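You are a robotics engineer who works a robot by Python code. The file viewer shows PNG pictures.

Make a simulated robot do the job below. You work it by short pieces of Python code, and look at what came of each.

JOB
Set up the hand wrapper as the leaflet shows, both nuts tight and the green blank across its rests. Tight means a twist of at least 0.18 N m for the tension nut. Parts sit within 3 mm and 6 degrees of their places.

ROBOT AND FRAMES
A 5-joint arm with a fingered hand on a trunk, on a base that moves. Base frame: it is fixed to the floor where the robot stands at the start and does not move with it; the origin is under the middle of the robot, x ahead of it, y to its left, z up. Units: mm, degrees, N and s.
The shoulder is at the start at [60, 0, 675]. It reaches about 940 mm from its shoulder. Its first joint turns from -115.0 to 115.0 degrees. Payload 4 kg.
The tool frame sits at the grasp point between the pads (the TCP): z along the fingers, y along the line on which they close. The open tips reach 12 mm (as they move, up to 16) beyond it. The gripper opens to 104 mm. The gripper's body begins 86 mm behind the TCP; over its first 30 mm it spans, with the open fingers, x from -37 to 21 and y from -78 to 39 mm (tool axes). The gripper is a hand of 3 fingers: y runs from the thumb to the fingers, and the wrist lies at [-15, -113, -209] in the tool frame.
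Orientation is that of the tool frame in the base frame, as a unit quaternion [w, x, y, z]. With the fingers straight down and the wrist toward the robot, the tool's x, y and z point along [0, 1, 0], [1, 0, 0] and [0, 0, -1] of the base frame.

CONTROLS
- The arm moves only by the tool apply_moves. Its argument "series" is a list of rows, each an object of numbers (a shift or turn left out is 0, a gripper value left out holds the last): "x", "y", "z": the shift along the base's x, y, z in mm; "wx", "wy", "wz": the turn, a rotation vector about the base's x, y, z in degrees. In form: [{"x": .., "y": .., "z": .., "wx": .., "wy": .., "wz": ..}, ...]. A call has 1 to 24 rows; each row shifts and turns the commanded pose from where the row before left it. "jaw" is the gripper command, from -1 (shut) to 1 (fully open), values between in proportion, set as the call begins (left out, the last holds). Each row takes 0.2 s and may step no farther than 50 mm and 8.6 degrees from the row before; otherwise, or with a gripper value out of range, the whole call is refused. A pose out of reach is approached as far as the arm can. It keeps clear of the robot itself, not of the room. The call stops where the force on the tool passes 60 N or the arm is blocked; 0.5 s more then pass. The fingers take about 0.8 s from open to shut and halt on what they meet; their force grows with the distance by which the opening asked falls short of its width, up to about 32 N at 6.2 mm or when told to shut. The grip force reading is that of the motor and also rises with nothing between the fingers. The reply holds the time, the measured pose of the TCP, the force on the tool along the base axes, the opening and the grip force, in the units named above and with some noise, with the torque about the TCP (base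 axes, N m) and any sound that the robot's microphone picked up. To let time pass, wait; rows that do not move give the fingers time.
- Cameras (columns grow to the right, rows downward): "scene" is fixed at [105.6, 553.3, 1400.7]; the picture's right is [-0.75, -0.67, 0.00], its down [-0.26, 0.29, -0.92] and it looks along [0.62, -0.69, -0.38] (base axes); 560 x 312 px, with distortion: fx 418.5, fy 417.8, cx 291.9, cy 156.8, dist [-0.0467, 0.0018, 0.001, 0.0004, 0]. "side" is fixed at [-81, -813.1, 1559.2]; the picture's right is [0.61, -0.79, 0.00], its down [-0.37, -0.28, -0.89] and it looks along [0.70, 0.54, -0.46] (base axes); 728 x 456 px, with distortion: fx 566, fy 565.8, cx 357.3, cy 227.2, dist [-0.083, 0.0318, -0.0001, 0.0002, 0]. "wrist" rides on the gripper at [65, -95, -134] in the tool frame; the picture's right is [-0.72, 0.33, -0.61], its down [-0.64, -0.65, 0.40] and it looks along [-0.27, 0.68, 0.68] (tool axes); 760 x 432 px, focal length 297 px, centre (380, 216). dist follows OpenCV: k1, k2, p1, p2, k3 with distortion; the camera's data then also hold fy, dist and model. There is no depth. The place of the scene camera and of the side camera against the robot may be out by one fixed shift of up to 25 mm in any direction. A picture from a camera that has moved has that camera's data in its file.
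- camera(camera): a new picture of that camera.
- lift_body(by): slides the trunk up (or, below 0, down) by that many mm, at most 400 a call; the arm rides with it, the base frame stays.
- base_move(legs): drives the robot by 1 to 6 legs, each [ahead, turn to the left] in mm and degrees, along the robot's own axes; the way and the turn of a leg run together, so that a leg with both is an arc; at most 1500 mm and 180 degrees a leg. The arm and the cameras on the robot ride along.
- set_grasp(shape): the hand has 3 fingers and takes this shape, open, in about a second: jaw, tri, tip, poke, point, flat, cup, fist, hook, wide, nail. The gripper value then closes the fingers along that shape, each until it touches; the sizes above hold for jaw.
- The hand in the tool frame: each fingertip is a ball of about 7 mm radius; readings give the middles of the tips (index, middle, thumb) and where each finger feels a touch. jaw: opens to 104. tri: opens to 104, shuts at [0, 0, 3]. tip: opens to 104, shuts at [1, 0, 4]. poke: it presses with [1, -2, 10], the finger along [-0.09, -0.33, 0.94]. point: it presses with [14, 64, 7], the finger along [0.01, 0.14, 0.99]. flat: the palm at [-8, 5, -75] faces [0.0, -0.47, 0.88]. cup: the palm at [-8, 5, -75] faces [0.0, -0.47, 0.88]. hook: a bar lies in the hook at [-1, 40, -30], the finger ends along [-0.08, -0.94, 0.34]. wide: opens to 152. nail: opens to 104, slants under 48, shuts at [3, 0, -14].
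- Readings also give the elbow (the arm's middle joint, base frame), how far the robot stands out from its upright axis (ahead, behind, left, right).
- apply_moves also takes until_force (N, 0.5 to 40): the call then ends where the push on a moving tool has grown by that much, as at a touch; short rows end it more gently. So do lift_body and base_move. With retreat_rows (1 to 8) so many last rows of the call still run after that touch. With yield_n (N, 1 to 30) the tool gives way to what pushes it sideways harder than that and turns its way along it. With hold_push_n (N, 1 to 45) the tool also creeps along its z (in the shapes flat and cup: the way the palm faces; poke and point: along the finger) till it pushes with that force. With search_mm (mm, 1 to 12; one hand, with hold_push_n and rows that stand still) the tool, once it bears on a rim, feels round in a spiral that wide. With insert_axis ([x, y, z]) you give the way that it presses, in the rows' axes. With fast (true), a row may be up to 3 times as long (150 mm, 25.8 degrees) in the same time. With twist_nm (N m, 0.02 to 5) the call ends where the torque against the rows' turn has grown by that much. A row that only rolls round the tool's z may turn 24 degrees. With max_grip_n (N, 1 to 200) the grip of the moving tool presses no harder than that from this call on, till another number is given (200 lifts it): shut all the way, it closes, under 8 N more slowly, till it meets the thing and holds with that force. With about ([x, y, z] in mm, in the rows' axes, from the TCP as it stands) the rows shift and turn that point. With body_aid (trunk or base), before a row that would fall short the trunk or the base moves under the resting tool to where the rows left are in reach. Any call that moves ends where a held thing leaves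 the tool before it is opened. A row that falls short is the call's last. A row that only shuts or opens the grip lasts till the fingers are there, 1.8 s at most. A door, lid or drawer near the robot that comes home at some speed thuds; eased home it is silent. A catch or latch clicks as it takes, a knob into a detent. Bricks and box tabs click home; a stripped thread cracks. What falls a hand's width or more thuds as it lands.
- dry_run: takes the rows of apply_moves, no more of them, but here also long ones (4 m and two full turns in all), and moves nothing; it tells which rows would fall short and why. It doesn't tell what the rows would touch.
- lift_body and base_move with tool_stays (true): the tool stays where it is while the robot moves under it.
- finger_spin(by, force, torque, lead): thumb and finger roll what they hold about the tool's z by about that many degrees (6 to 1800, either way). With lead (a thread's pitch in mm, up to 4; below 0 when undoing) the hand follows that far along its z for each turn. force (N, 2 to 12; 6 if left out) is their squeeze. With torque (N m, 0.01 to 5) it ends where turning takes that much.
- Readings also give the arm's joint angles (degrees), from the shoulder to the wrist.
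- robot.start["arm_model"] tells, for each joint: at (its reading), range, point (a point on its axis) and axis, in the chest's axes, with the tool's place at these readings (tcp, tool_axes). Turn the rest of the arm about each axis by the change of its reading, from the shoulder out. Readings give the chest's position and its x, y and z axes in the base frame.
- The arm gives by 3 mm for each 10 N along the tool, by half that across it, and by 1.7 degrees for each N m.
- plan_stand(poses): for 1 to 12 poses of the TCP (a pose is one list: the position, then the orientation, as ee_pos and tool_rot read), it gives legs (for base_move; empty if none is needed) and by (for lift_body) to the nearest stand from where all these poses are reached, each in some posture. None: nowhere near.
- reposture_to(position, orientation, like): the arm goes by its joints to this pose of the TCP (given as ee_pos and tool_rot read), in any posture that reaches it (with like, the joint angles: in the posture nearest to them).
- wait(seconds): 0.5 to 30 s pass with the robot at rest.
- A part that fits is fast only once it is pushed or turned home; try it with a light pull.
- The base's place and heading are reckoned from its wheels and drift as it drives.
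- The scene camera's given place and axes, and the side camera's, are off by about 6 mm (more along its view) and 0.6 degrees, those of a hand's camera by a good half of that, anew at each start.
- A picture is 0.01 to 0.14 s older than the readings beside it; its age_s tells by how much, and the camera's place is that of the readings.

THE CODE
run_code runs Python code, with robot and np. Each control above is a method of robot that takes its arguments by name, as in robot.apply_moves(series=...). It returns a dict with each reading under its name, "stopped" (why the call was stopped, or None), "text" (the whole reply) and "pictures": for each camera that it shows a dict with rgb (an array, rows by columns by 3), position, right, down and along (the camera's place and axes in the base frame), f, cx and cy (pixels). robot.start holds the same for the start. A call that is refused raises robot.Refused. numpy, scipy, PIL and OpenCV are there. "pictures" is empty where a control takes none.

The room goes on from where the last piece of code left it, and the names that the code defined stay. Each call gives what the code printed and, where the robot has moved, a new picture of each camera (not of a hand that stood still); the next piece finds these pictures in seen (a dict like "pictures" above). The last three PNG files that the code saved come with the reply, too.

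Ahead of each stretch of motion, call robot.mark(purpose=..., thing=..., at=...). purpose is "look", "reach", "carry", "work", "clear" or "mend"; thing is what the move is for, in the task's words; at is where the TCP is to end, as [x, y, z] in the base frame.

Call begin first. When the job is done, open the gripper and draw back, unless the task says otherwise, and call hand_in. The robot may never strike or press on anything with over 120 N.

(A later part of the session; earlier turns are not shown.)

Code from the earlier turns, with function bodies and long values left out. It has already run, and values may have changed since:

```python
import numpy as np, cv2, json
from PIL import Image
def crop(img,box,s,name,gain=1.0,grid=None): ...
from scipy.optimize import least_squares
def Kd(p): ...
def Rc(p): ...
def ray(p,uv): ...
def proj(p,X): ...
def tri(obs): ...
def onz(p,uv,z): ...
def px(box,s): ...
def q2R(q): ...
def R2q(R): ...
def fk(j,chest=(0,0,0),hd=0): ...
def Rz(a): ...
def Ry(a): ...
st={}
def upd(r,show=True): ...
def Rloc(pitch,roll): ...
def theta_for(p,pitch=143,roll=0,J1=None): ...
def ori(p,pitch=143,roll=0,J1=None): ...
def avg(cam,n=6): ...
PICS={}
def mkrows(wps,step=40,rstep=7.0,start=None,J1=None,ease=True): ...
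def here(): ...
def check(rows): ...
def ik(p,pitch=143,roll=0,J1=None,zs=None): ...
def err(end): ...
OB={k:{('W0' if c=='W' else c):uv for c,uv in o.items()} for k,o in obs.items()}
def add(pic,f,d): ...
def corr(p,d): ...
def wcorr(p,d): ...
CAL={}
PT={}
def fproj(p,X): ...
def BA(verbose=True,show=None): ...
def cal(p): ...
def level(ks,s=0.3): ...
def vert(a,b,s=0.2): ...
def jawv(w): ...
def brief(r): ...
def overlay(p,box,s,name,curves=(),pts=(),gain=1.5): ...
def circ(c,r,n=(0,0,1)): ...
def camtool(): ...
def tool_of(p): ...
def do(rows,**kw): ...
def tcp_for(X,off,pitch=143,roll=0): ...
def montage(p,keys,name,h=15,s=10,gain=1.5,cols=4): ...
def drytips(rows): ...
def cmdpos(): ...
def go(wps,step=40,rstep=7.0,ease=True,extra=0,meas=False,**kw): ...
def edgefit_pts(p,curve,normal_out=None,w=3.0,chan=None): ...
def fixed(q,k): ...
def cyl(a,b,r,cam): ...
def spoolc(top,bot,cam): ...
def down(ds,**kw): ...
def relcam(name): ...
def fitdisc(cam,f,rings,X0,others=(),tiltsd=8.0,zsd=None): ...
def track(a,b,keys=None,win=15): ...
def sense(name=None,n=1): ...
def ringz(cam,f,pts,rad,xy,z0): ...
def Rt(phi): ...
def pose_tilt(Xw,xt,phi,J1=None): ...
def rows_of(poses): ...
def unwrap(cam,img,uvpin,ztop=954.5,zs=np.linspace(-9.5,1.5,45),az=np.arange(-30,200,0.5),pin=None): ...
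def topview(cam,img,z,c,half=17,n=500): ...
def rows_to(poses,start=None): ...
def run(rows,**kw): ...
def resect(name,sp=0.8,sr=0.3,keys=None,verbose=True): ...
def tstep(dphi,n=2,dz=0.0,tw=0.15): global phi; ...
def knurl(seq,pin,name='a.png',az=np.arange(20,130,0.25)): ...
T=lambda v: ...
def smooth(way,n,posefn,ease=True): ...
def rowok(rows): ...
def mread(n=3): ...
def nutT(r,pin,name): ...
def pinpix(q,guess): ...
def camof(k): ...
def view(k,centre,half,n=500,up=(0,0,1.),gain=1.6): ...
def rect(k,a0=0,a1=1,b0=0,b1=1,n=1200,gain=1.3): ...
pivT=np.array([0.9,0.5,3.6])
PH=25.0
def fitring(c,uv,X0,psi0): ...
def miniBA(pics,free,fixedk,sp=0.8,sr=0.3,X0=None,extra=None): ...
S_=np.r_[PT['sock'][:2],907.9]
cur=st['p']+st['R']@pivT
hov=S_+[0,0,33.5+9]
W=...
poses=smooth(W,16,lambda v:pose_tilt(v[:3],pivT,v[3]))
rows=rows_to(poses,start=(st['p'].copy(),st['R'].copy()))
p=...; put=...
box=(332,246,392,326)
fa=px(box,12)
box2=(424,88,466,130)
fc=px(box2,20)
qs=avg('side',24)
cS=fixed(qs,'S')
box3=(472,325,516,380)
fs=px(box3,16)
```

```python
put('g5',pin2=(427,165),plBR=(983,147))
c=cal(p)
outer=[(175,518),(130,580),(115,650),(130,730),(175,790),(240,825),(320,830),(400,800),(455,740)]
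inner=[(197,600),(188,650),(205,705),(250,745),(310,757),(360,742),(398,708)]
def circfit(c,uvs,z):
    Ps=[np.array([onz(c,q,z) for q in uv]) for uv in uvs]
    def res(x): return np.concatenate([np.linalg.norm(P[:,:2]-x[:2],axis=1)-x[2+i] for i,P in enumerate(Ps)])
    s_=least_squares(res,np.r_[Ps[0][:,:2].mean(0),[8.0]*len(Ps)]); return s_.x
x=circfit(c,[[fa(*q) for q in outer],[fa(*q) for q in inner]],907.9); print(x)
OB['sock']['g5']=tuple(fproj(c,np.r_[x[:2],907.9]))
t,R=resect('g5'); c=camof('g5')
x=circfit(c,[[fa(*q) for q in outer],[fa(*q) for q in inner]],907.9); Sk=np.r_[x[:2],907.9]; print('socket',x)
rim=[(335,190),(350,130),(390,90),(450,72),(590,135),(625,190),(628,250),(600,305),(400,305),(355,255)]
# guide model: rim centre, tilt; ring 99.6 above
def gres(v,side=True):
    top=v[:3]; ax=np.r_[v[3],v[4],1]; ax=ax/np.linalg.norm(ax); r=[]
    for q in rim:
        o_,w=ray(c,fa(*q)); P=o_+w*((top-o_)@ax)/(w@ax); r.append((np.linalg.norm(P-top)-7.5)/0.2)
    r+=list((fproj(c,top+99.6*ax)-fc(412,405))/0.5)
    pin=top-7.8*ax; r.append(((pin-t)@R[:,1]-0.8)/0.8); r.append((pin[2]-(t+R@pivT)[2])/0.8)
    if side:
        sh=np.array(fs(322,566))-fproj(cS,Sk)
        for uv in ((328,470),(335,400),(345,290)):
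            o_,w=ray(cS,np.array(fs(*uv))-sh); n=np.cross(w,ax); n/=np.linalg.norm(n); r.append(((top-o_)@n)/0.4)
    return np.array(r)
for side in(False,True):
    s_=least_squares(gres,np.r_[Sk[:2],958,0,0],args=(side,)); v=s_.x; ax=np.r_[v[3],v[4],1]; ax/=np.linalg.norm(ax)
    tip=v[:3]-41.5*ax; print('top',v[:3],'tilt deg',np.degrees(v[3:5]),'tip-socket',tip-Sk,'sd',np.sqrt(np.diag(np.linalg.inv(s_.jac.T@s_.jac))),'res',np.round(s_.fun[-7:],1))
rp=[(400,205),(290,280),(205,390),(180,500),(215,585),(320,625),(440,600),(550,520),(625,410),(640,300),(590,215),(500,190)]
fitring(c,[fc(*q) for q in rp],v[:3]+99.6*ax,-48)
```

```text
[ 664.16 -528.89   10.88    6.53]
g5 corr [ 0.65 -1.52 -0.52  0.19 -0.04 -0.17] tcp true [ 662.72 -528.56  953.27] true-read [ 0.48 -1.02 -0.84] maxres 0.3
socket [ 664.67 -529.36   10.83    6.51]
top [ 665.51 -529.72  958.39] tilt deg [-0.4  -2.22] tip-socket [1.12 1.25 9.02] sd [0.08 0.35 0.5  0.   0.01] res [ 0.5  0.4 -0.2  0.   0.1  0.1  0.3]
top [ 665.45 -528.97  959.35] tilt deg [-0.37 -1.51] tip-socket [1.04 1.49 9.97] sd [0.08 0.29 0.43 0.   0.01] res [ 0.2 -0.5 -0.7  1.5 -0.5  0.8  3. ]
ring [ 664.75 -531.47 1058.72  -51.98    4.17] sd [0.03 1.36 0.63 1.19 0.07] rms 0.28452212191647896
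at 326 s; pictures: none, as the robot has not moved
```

```python
rows=[dict(x=-0.7,y=-0.8,z=-2.5),dict(x=-0.35,y=-0.45,z=-3.0)]+[dict(z=-2.0)]*5+[dict(x=0.03,y=0.1,z=-2.5)]*7
r=do(rows,until_force=2.5)
p=sense('g6',12)
crop(p['f32'],(310,80,480,350),3.5,'a.png',gain=1.8)
qs=avg('side',16); cS=fixed(qs,'S'); overlay(cS,box3,16,'b.png',curves=[circ(S_,10.0)],pts=[S_],gain=1.8)
```

```text
t: 329.0 | ee_pos: [661.4, -528.4, 924.1] | tool_rot: [-0.002, 0.976, 0.007, 0.217] | ft_force: [-0.3, -0.1, 2.8] | moment: [-0.03, -0.02, 0.04] | grip_width: 12.9 | finger_force: 9.0 | fingertips: [[0.9, 11.2, 2.9], [-8.9, -2.3, -57.6], [2.0, -12.8, 2.5]] | touch: [[1.4, 6.9, 2.2], -, [2.5, -8.2, 3.3]] | joint angles: [59.8, 24.9, 0.0, 102.0, 0.0, 9.5, 37.8] | stopped in row 14: the force on the tool changed by as much as was asked; the commanded pose now lies on the row's line, as far along as the tool got
tcp [ 660.59 -529.33  923.8 ]
at 329 s; pictures: scene, wrist, side, a.png, b.png
```

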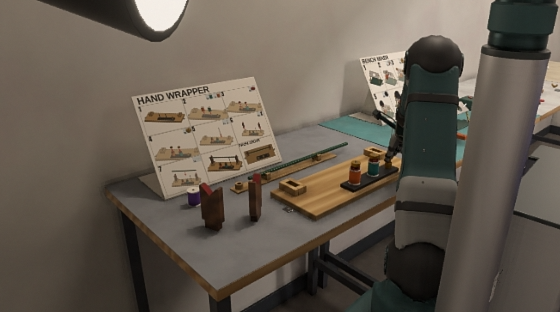

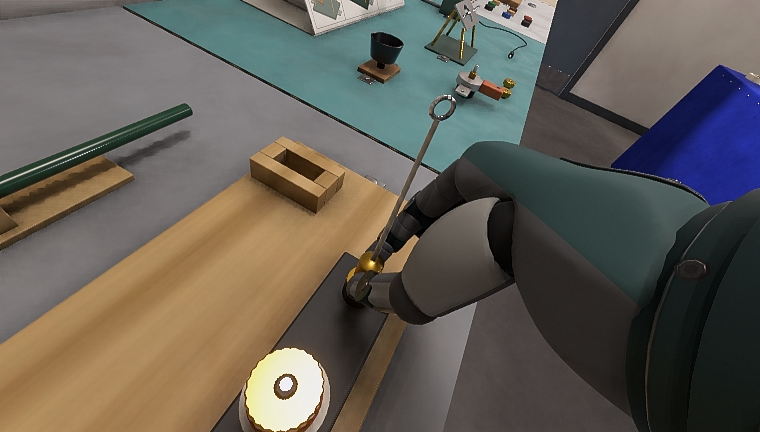

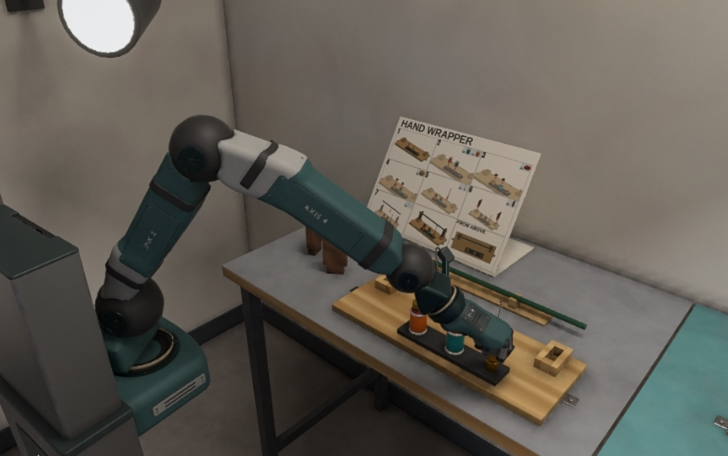

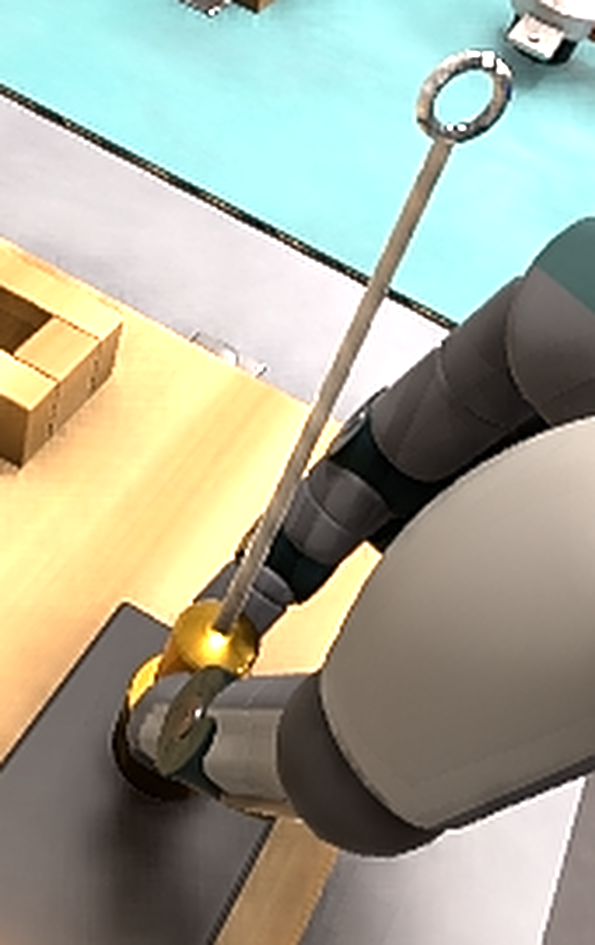

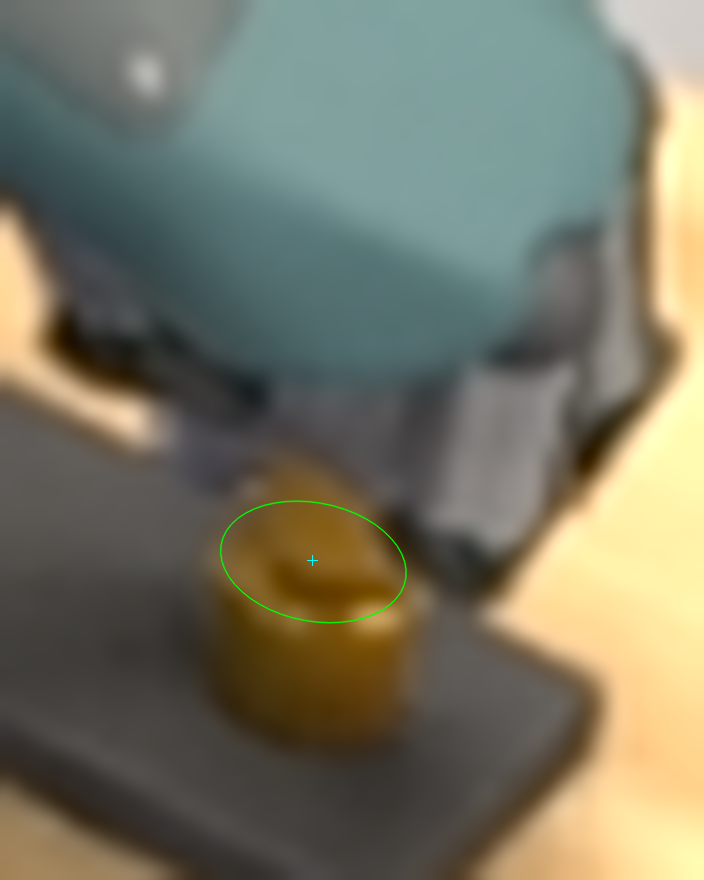

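```python
Image.fromarray(np.vstack([rect(k,0.34,0.66,0.70,0.96,1400,1.5) for k in('g4',)])).save('a.png')
Image.fromarray(np.hstack([rect(k,0.47,0.58,0.76,0.93,700,1.5) for k in('g2','g4')])).save('b.png')
Image.fromarray(np.hstack([rect(k,0.50,0.60,0.43,0.66,500,1.4) for k in('g1','g4')]+[rect('g4',0.15,0.25,0.73,0.96,500,1.4)])).save('c.png')
```

```text
Traceback (most recent call last):
  File "code125", line 4, in <module>
    Image.fromarray(np.hstack([rect(k,0.50,0.60,0.43,0.66,500,1.4) for k in('g1','g4')]+[rect('g4',0.15,0.25,0.73,0.96,500,1.4)])).save('c.png')
                    ~~~~~~~~~^^^^^^^^^^^^^^^^^^^^^^^^^^^^^^^^^^^^^^^^^^^^^^^^^^^^^^^^^^^^^^^^^^^^^^^^^^^^^^^^^^^^^^^^^^^^^^^^^^^^
ValueError: all the input array dimensions except for the concatenation axis must match exactly, but along dimension 0, the array at index 0 has size 828 and the array at index 2 has size 827
at 329 s; pictures: a.png, b.png
```

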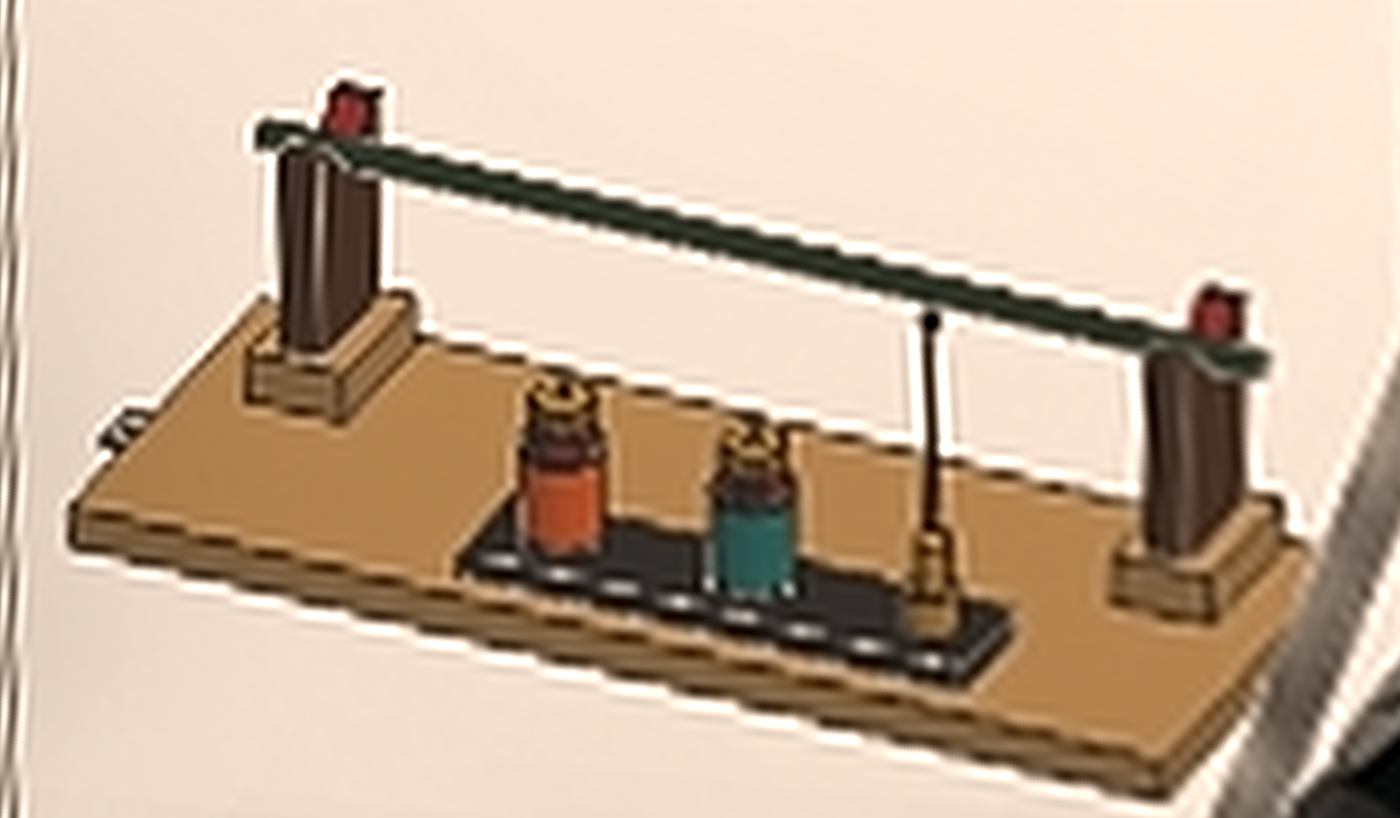

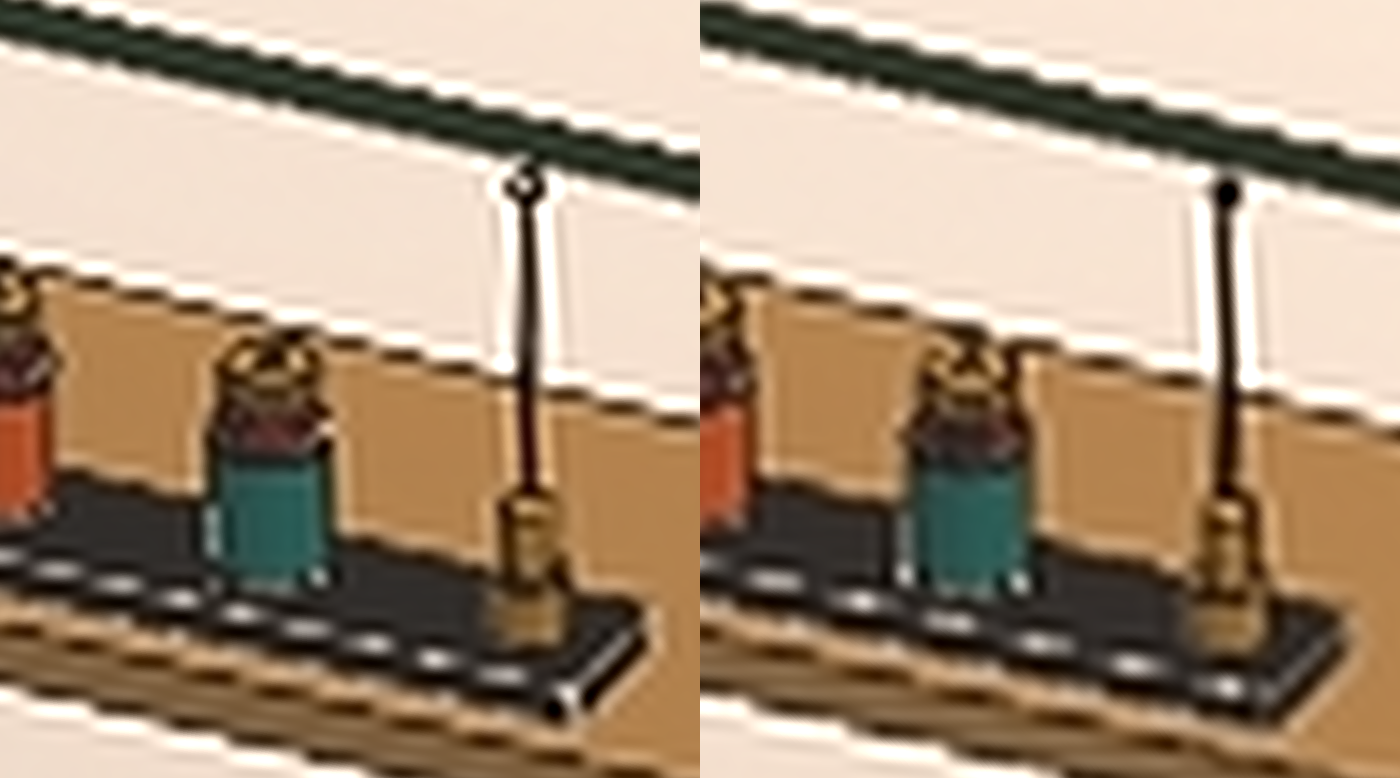

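```python
robot.mark(purpose='work',thing='thread guide',at=[float(v) for v in st['p']])
r=robot.finger_spin(by=-48,force=6); upd(r,False); print(r['text'])
p=sense('g7',12)
crop(p['f32'],(310,80,480,350),3.5,'a.png',gain=1.8)
box2=(420,86,466,132); crop(p['f32'],box2,18,'c.png',gain=1.2); fc=px(box2,18)
put=montage(cal(p),['pin2','plBR','mortR','blankR'],'b.png',cols=4,h=20,s=7)
```

```text
t: 337.9
ee_pos: [661.4, -528.5, 923.9]
tool_rot: [-0.003, 0.976, 0.007, 0.216]
ft_force: [-0.3, -0.2, 0.4]
moment: [0.01, 0.0, -0.01]
grip_width: 22.7
finger_force: 0.0
shape: tip
fingertips: [[0.7, 15.7, 3.2], [-8.2, -3.6, -50.6], [0.5, -18.5, 2.9]]
joint angles: [59.8, 24.9, 0.0, 102.0, 0.0, 9.6, 37.8]
elbow: [403.9, -154.1, 1290.6]
trunk travel left (down, up): [-512.0, 478.0]
robot x, y, heading: [253.5, -0.4, -0.2]
stands out: [420.0, 286.0, 326.0, 573.0]
chest position: [255.5, -0.5, 998.6]
chest axes: [[1.0, -0.0005, 0.0], [0.0005, 1.0, 0.0001], [0.0, -0.0001, 1.0]]
fingers rolled: -51.0
strokes: 4
at 338 s; pictures: scene, wrist, side, a.png, c.png, b.png
```

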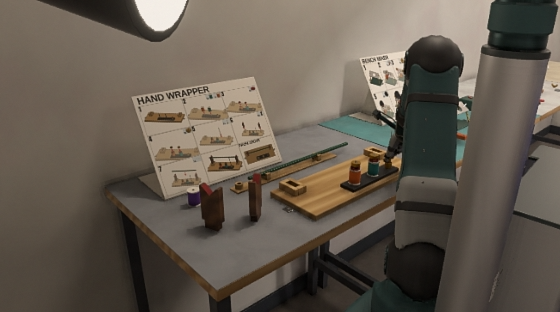

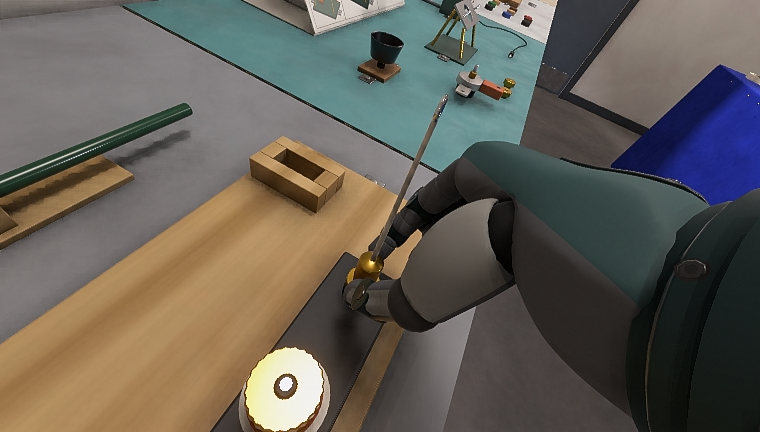

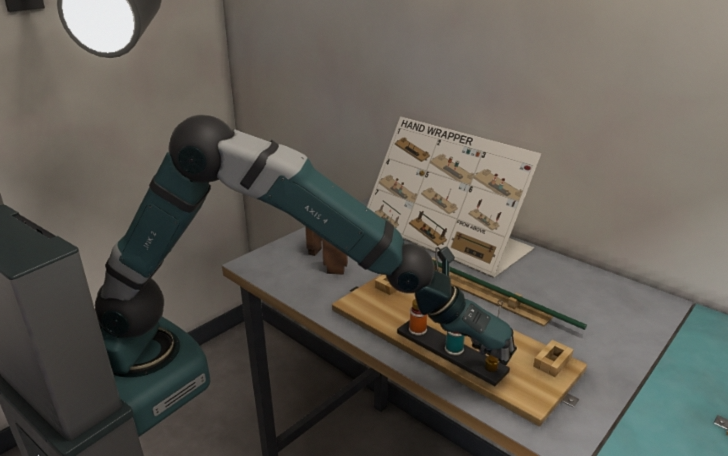

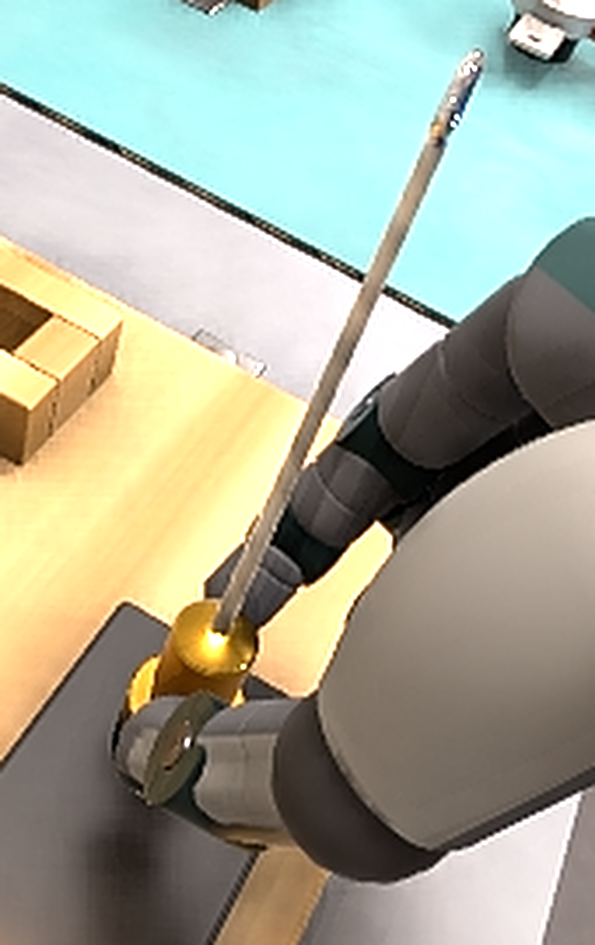

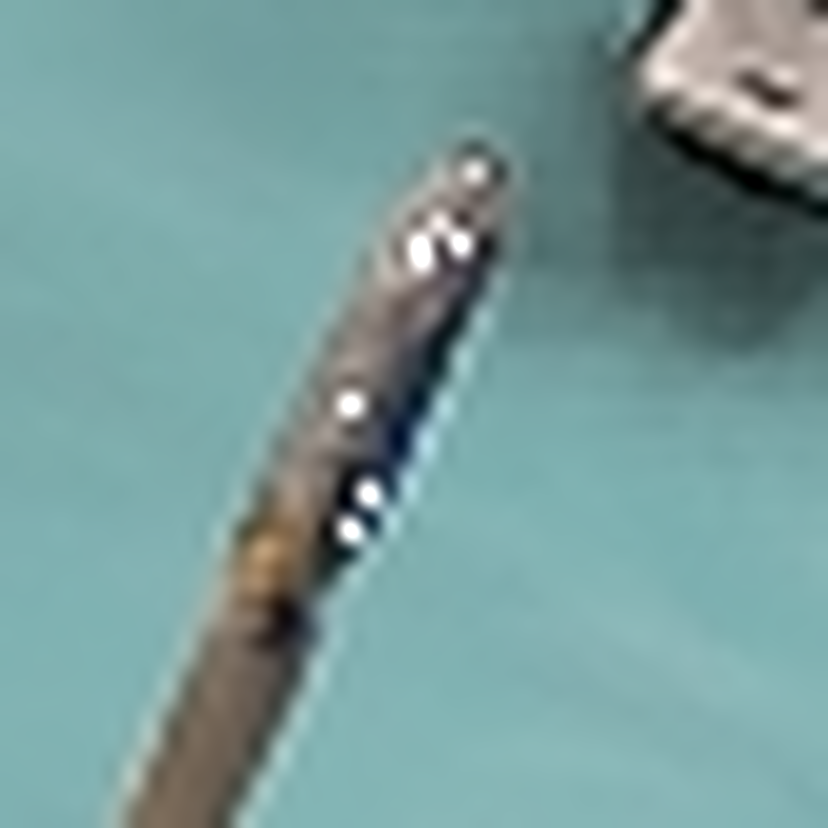

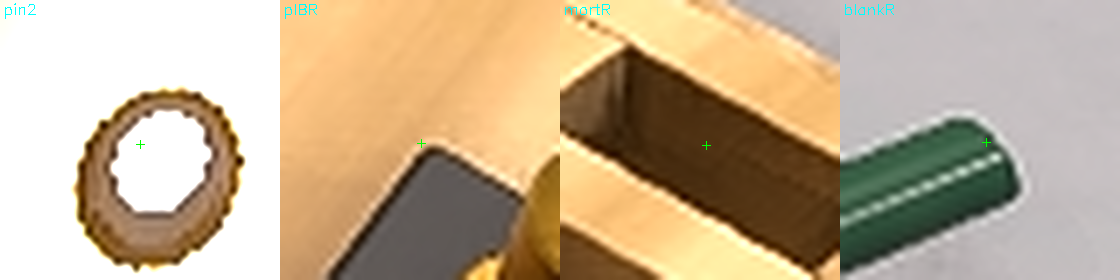

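```python
put('g7',pin2=(161,162),plBR=(431,145)); t7,R7=resect('g7'); c=camof('g7')
r=do([dict(x=0.0)],jaw=-1,max_grip_n=20)
r=do([dict(z=-1.2)]*6,until_force=8)
p=sense('g8',12)
track('g7','g8',keys=['pin2','plBR']); t8,R8=resect('g8')
ims=[]
for k in('g7','g8'):
    c=camof(k); cv=[circ(np.r_[Sk[:2],z],7.5) for z in (931,)]
    overlay(c,(340,240,400,315),9,'tmp.png',curves=cv+[circ(Sk,10.85)],gain=1.8); ims.append(np.array(Image.open('tmp.png')))
Image.fromarray(np.hstack(ims)).save('a.png')
```

```text
g7 corr [ 1.07 -0.51 -0.21  0.13 -0.11 -0.14] tcp true [ 661.67 -529.55  923.2 ] true-read [ 1.11 -0.16 -0.44] maxres 0.2
t: 338.8 | ee_pos: [661.3, -528.2, 923.7] | tool_rot: [-0.003, 0.976, 0.007, 0.217] | ft_force: [-0.9, 0.2, -0.4] | mean force: [-0.16, 0.14, 0.07] | moment: [0.0, 0.0, -0.01] | grip_width: 11.0 | finger_force: 19.8 | fingertips: [[2.8, 11.4, 3.7], [-8.0, -3.2, -50.3], [1.0, -11.9, 2.2]] | touch: [[1.8, 6.8, 3.2], -, [0.1, -6.8, 3.4]] | joint angles: [59.8, 24.9, 0.0, 102.0, 0.0, 9.6, 37.8]
tcp [ 660.5  -529.11  923.41]
t: 340.6 | ee_pos: [660.9, -529.9, 922.6] | tool_rot: [0.0, 0.976, 0.007, 0.217] | ft_force: [0.6, 0.9, 2.7] | moment: [-0.03, 0.02, 0.02] | grip_width: 8.6 | finger_force: 19.9 | fingertips: [[1.5, 11.1, 4.3], [-7.7, -1.8, -57.8], [0.7, -12.2, 2.6]] | touch: [[0.8, 7.2, 4.0], -, [-0.2, -7.3, 3.6]] | joint angles: [59.8, 24.9, 0.0, 102.3, 0.0, 8.9, 37.9] | stopped in row 6: the force on the tool changed by as much as was asked; the commanded pose now lies on the row's line, as far along as the tool got
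tcp [ 660.99 -529.52  923.89]
pin2 [-1.44 -1.31] 1 11.4
plBR [-0.36 -1.04] 1 1.3
g8 corr [ 0.59 -0.66 -0.41  0.25 -0.03 -0.09] tcp true [ 661.53 -529.51  923.04] true-read [ 0.54  0.01 -0.85] maxres 0.3
at 341 s; pictures: scene, wrist, side, tmp.png, a.png
```

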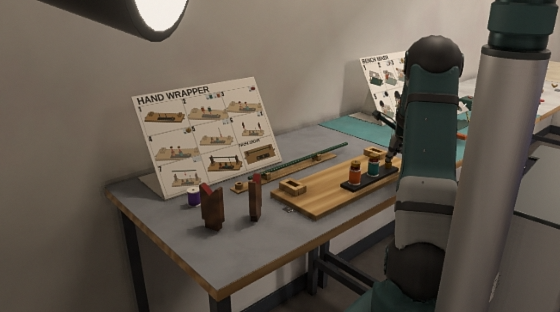

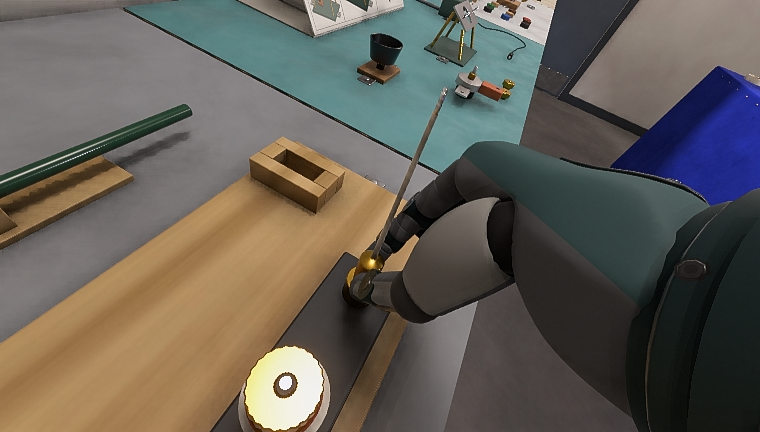

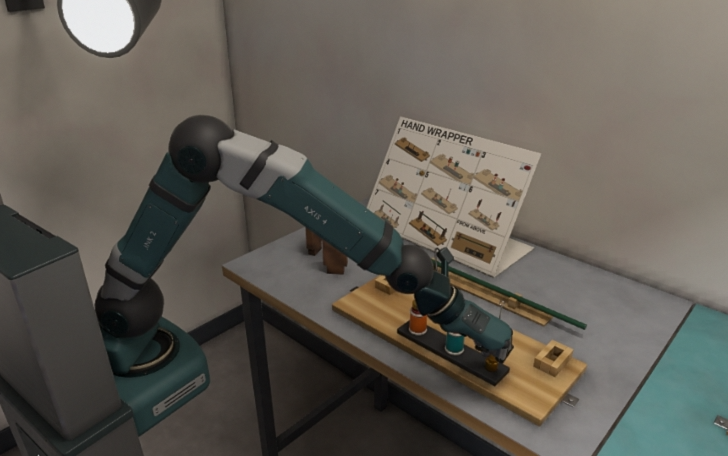

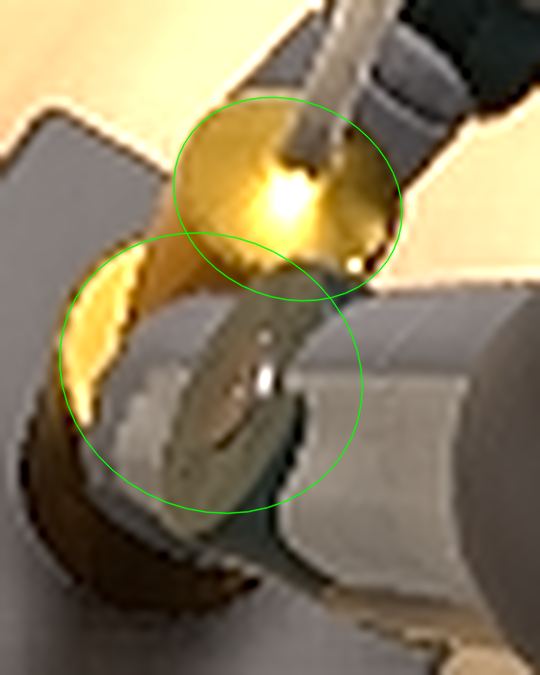

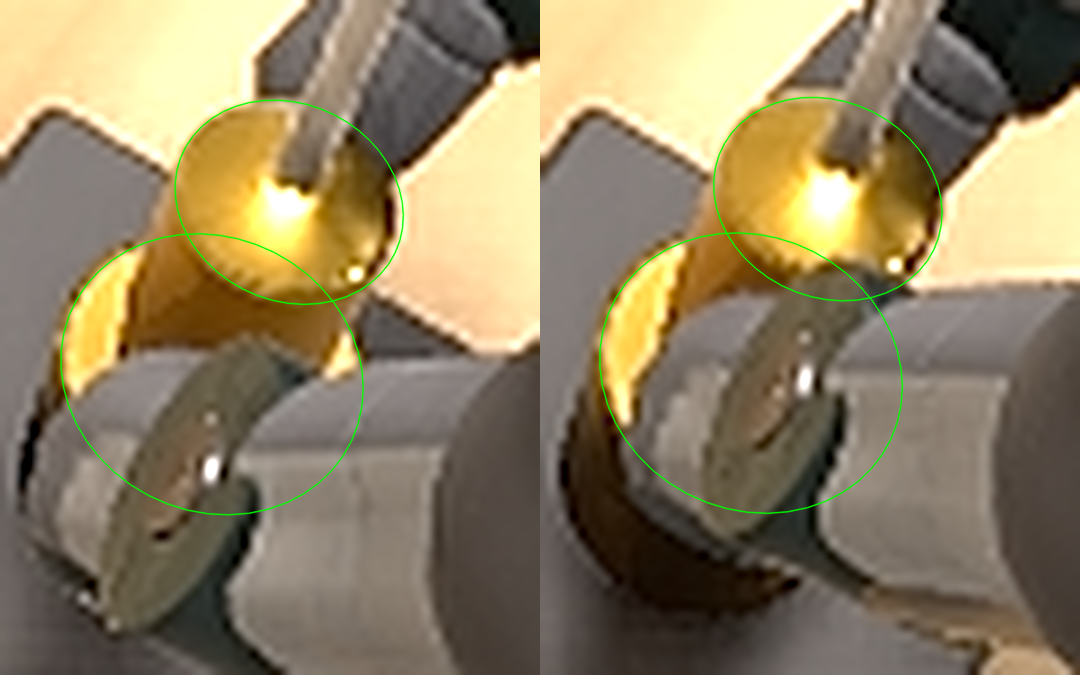

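```python
for n,X in (('A',[826,24,920.]),('B',[787,-77,920.]),('mortL',PT['mortL']),('mortR',PT['mortR'])):
    out=[]
    for k,q in PICS.items():
        if k in('S','C'): continue
        c=CAL.get(k) or cal(q); X=np.array(X); d=(X-c['position'])@c['along']; u=fproj(c,X)
        if d>0 and 0<u[0]<760 and 0<u[1]<432 and not(u[0]>400 and u[1]>140+max(0,470-u[0])): out.append((k,tuple(int(v) for v in u),round(np.linalg.norm(X-c['position'])),k in CAL))
    print(n,out)
print({k:PT[k] for k in PT if k.startswith('m')})
```

```text
A [('W4', (366, 157), 284, True), ('W5', (424, 121), 251, True)]
B [('W6', (398, 137), 206, True), ('W7', (398, 136), 206, False)]
mortL [('W3', (148, 164), 370, True), ('W8', (66, 184), 287, True), ('W9', (42, 83), 207, False), ('W19', (45, 146), 250, False), ('W20', (47, 127), 233, False), ('W21', (40, 96), 213, False), ('W33', (49, 163), 268, True), ('W34', (48, 143), 250, True), ('W35', (44, 127), 237, True), ('W36', (43, 125), 236, True), ('W37', (42, 123), 233, True), ('W38', (42, 121), 233, False), ('W39', (0, 247), 239, False), ('W42', (86, 78), 243, True), ('W43', (87, 63), 230, True), ('T0', (90, 65), 231, False), ('T1', (58, 131), 230, False), ('T2', (18, 224), 234, False), ('n1a', (106, 75), 244, True), ('n1b', (108, 52), 230, True), ('n1c', (106, 54), 229, False), ('n1d', (56, 130), 230, False)]
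mortR [('W0', (152, 121), 862, True), ('W1', (156, 296), 932, True), ('W2', (164, 291), 925, False), ('W13', (382, 203), 391, True), ('W14', (437, 165), 332, True), ('W25', (402, 183), 358, True), ('W26', (413, 176), 347, True), ('W27', (415, 175), 345, True), ('W28', (429, 166), 335, False), ('W39', (446, 153), 409, False), ('W40', (417, 139), 402, False), ('W41', (417, 139), 402, False), ('T3', (439, 151), 402, False), ('T4', (398, 164), 339, False), ('W47', (388, 192), 370, True), ('W48', (400, 185), 358, True), ('n2a', (410, 177), 349, False), ('n2b', (412, 176), 346, True), ('n2f', (387, 170), 345, False), ('n1e', (436, 161), 405, False), ('g5', (298, 186), 288, True), ('g6', (297, 162), 268, False), ('g7', (298, 162), 267, True), ('g8', (298, 162), 267, True)]
{'mortL': array([ 795.82, -230.39,  899.07]), 'mortR': array([ 757.93, -609.77,  899.33]), 'mLBL': array([ 831.65, -213.08,  898.84]), 'mLBR': array([ 827.19, -255.15,  898.91]), 'mLFR': array([ 760.16, -248.3 ,  898.63]), 'mLFL': array([ 764.43, -205.93,  898.86])}
at 341 s; pictures: none, as the robot has not moved
```

```python
HD=-5.8
U=np.array([np.cos(np.radians(HD)),np.sin(np.radians(HD)),0]); V=np.array([-U[1],U[0],0]); Z=np.array([0,0,1.])
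def plan(k,centre,half=(45,30),s=8,gain=1.5,U=U,V=V,c=None):
    c=c or camof(k); a=np.arange(-half[0]*s,half[0]*s+1)/s; b=np.arange(half[1]*s,-half[1]*s-1,-1)/s; A,B=np.meshgrid(a,b)
    X=np.array(centre,float)+A[...,None]*U+B[...,None]*V; uv=fproj(c,X).astype(np.float32)
    im=cv2.remap(c['f32'],uv[...,0],uv[...,1],cv2.INTER_LANCZOS4); im=np.clip(255*(np.clip(im,0,255)*gain/255)**0.8,0,255).astype(np.uint8).copy()
    for g in range(-half[0]//10*10,half[0]+1,10):
        for h in range(-half[1]//10*10,half[1]+1,10):
            cv2.drawMarker(im,(int((g+half[0])*s),int((half[1]-h)*s)),(0,255,0) if g or h else (0,255,255),cv2.MARKER_CROSS,5,1)
    cv2.putText(im,k,(3,14),0,0.5,(0,255,255),1); return im
Image.fromarray(np.vstack([np.hstack([plan(k,PT['mortL']) for k in('n1b','W37')]),np.hstack([plan(k,PT['mortR']) for k in('g7','g5')])])).save('a.png')
Image.fromarray(np.hstack([view('W4',[826,24,918],(45,75),800),view('W5',[826,24,918],(45,75),800),view('W6',[787,-77,918],(45,75),800)])).save('b.png')
```

```text
at 341 s; pictures: a.png, b.png
```

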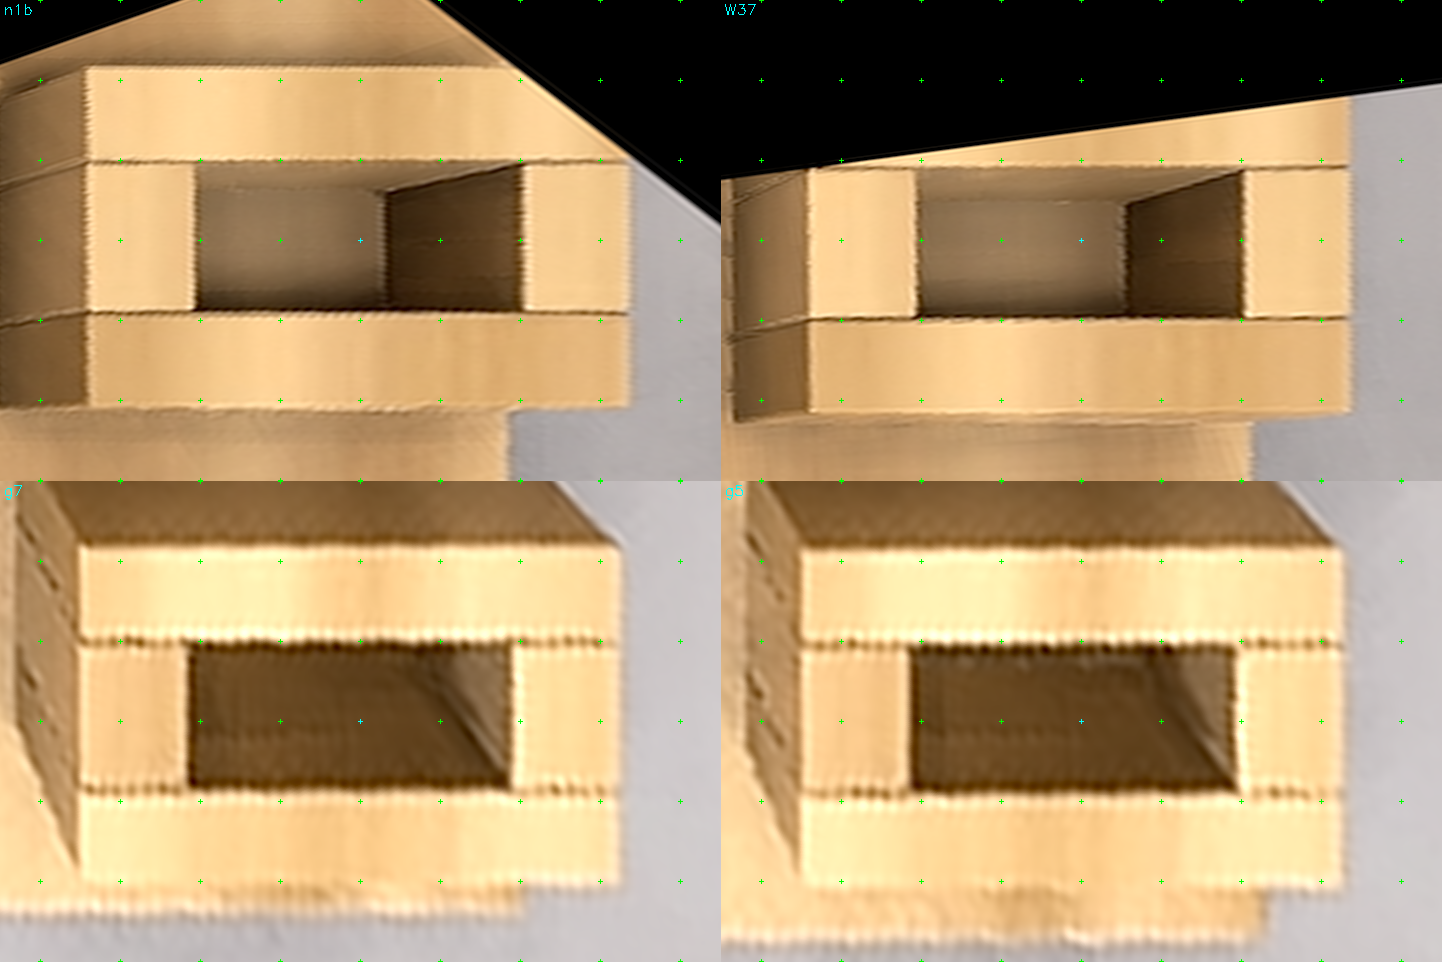

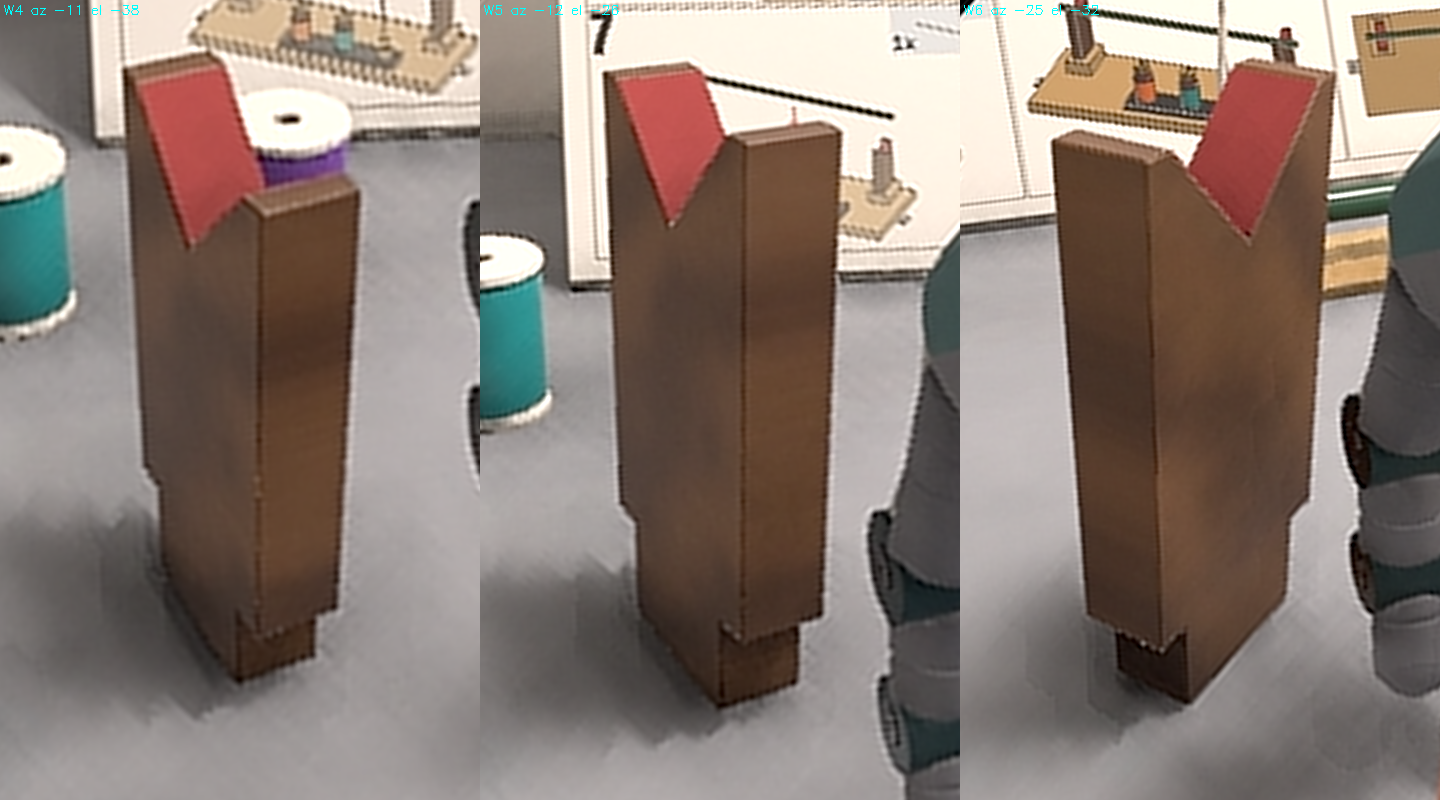

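```python
qs=avg('side',8); cS=fixed(qs,'S'); qc=avg('scene',8); cC=fixed(qc,'C')
for nm,X in (('scenecam',cC['position']),('sidecam',cS['position']),('floorP3',np.array([198,600,0.])),('floorQ',np.array([400,-600,0.])),('base',np.array([530,-300,200.])),('baseL',np.array([530,300,200.]))):
    out=[]
    for k,q in PICS.items():
        c=(cS if k=='S' else cC if k=='C' else CAL.get(k) or cal(q)); d=(X-c['position'])@c['along']
        if d>1:
            u=fproj(c,X)
            if 0<u[0]<760 and 0<u[1]<432 and (k in 'SC' or not(u[0]>400 and u[1]>140+max(0,470-u[0]))): out.append((k,tuple(int(v) for v in u)))
    print(nm,out[:14], 'in side:',fproj(cS,X))
crop(qs['f32'],(0,0,420,456),2.2,'a.png',gain=2.0,grid=50)
crop(qc['f32'],(0,0,560,312),2.2,'b.png',gain=2.0,grid=50)
Image.fromarray(np.vstack([np.clip(PICS[k]['f32']*1.8,0,255).astype(np.uint8) for k in('W0','W1')])).save('c.png')
```

```text
scenecam [] in side: [-199.19   50.28]
code13:26: RuntimeWarning: invalid value encountered in divide
  x,y=Xc[...,0]/Xc[...,2],Xc[...,1]/Xc[...,2]
sidecam [] in side: [nan nan]
floorP3 [] in side: [ 53.7  517.71]
floorQ [('W3', (266, 403)), ('C', (435, 398)), ('W8', (263, 429)), ('W13', (244, 430)), ('W25', (247, 429)), ('W33', (263, 429)), ('W34', (266, 429)), ('W35', (268, 430)), ('W36', (268, 430)), ('W37', (268, 431)), ('W38', (269, 431)), ('W39', (342, 421)), ('W40', (396, 422)), ('W41', (395, 422))] in side: [419.8  754.37]
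base [('W3', (166, 404)), ('C', (366, 395)), ('W42', (83, 426)), ('W43', (84, 427)), ('T0', (85, 427)), ('n1a', (70, 419)), ('n1b', (69, 421)), ('n1c', (68, 422))] in side: [347.28 575.09]
baseL [('W15', (43, 342)), ('W16', (30, 346)), ('W17', (32, 347)), ('W18', (35, 349))] in side: [190.  454.5]
at 341 s; pictures: a.png, b.png, c.png
```

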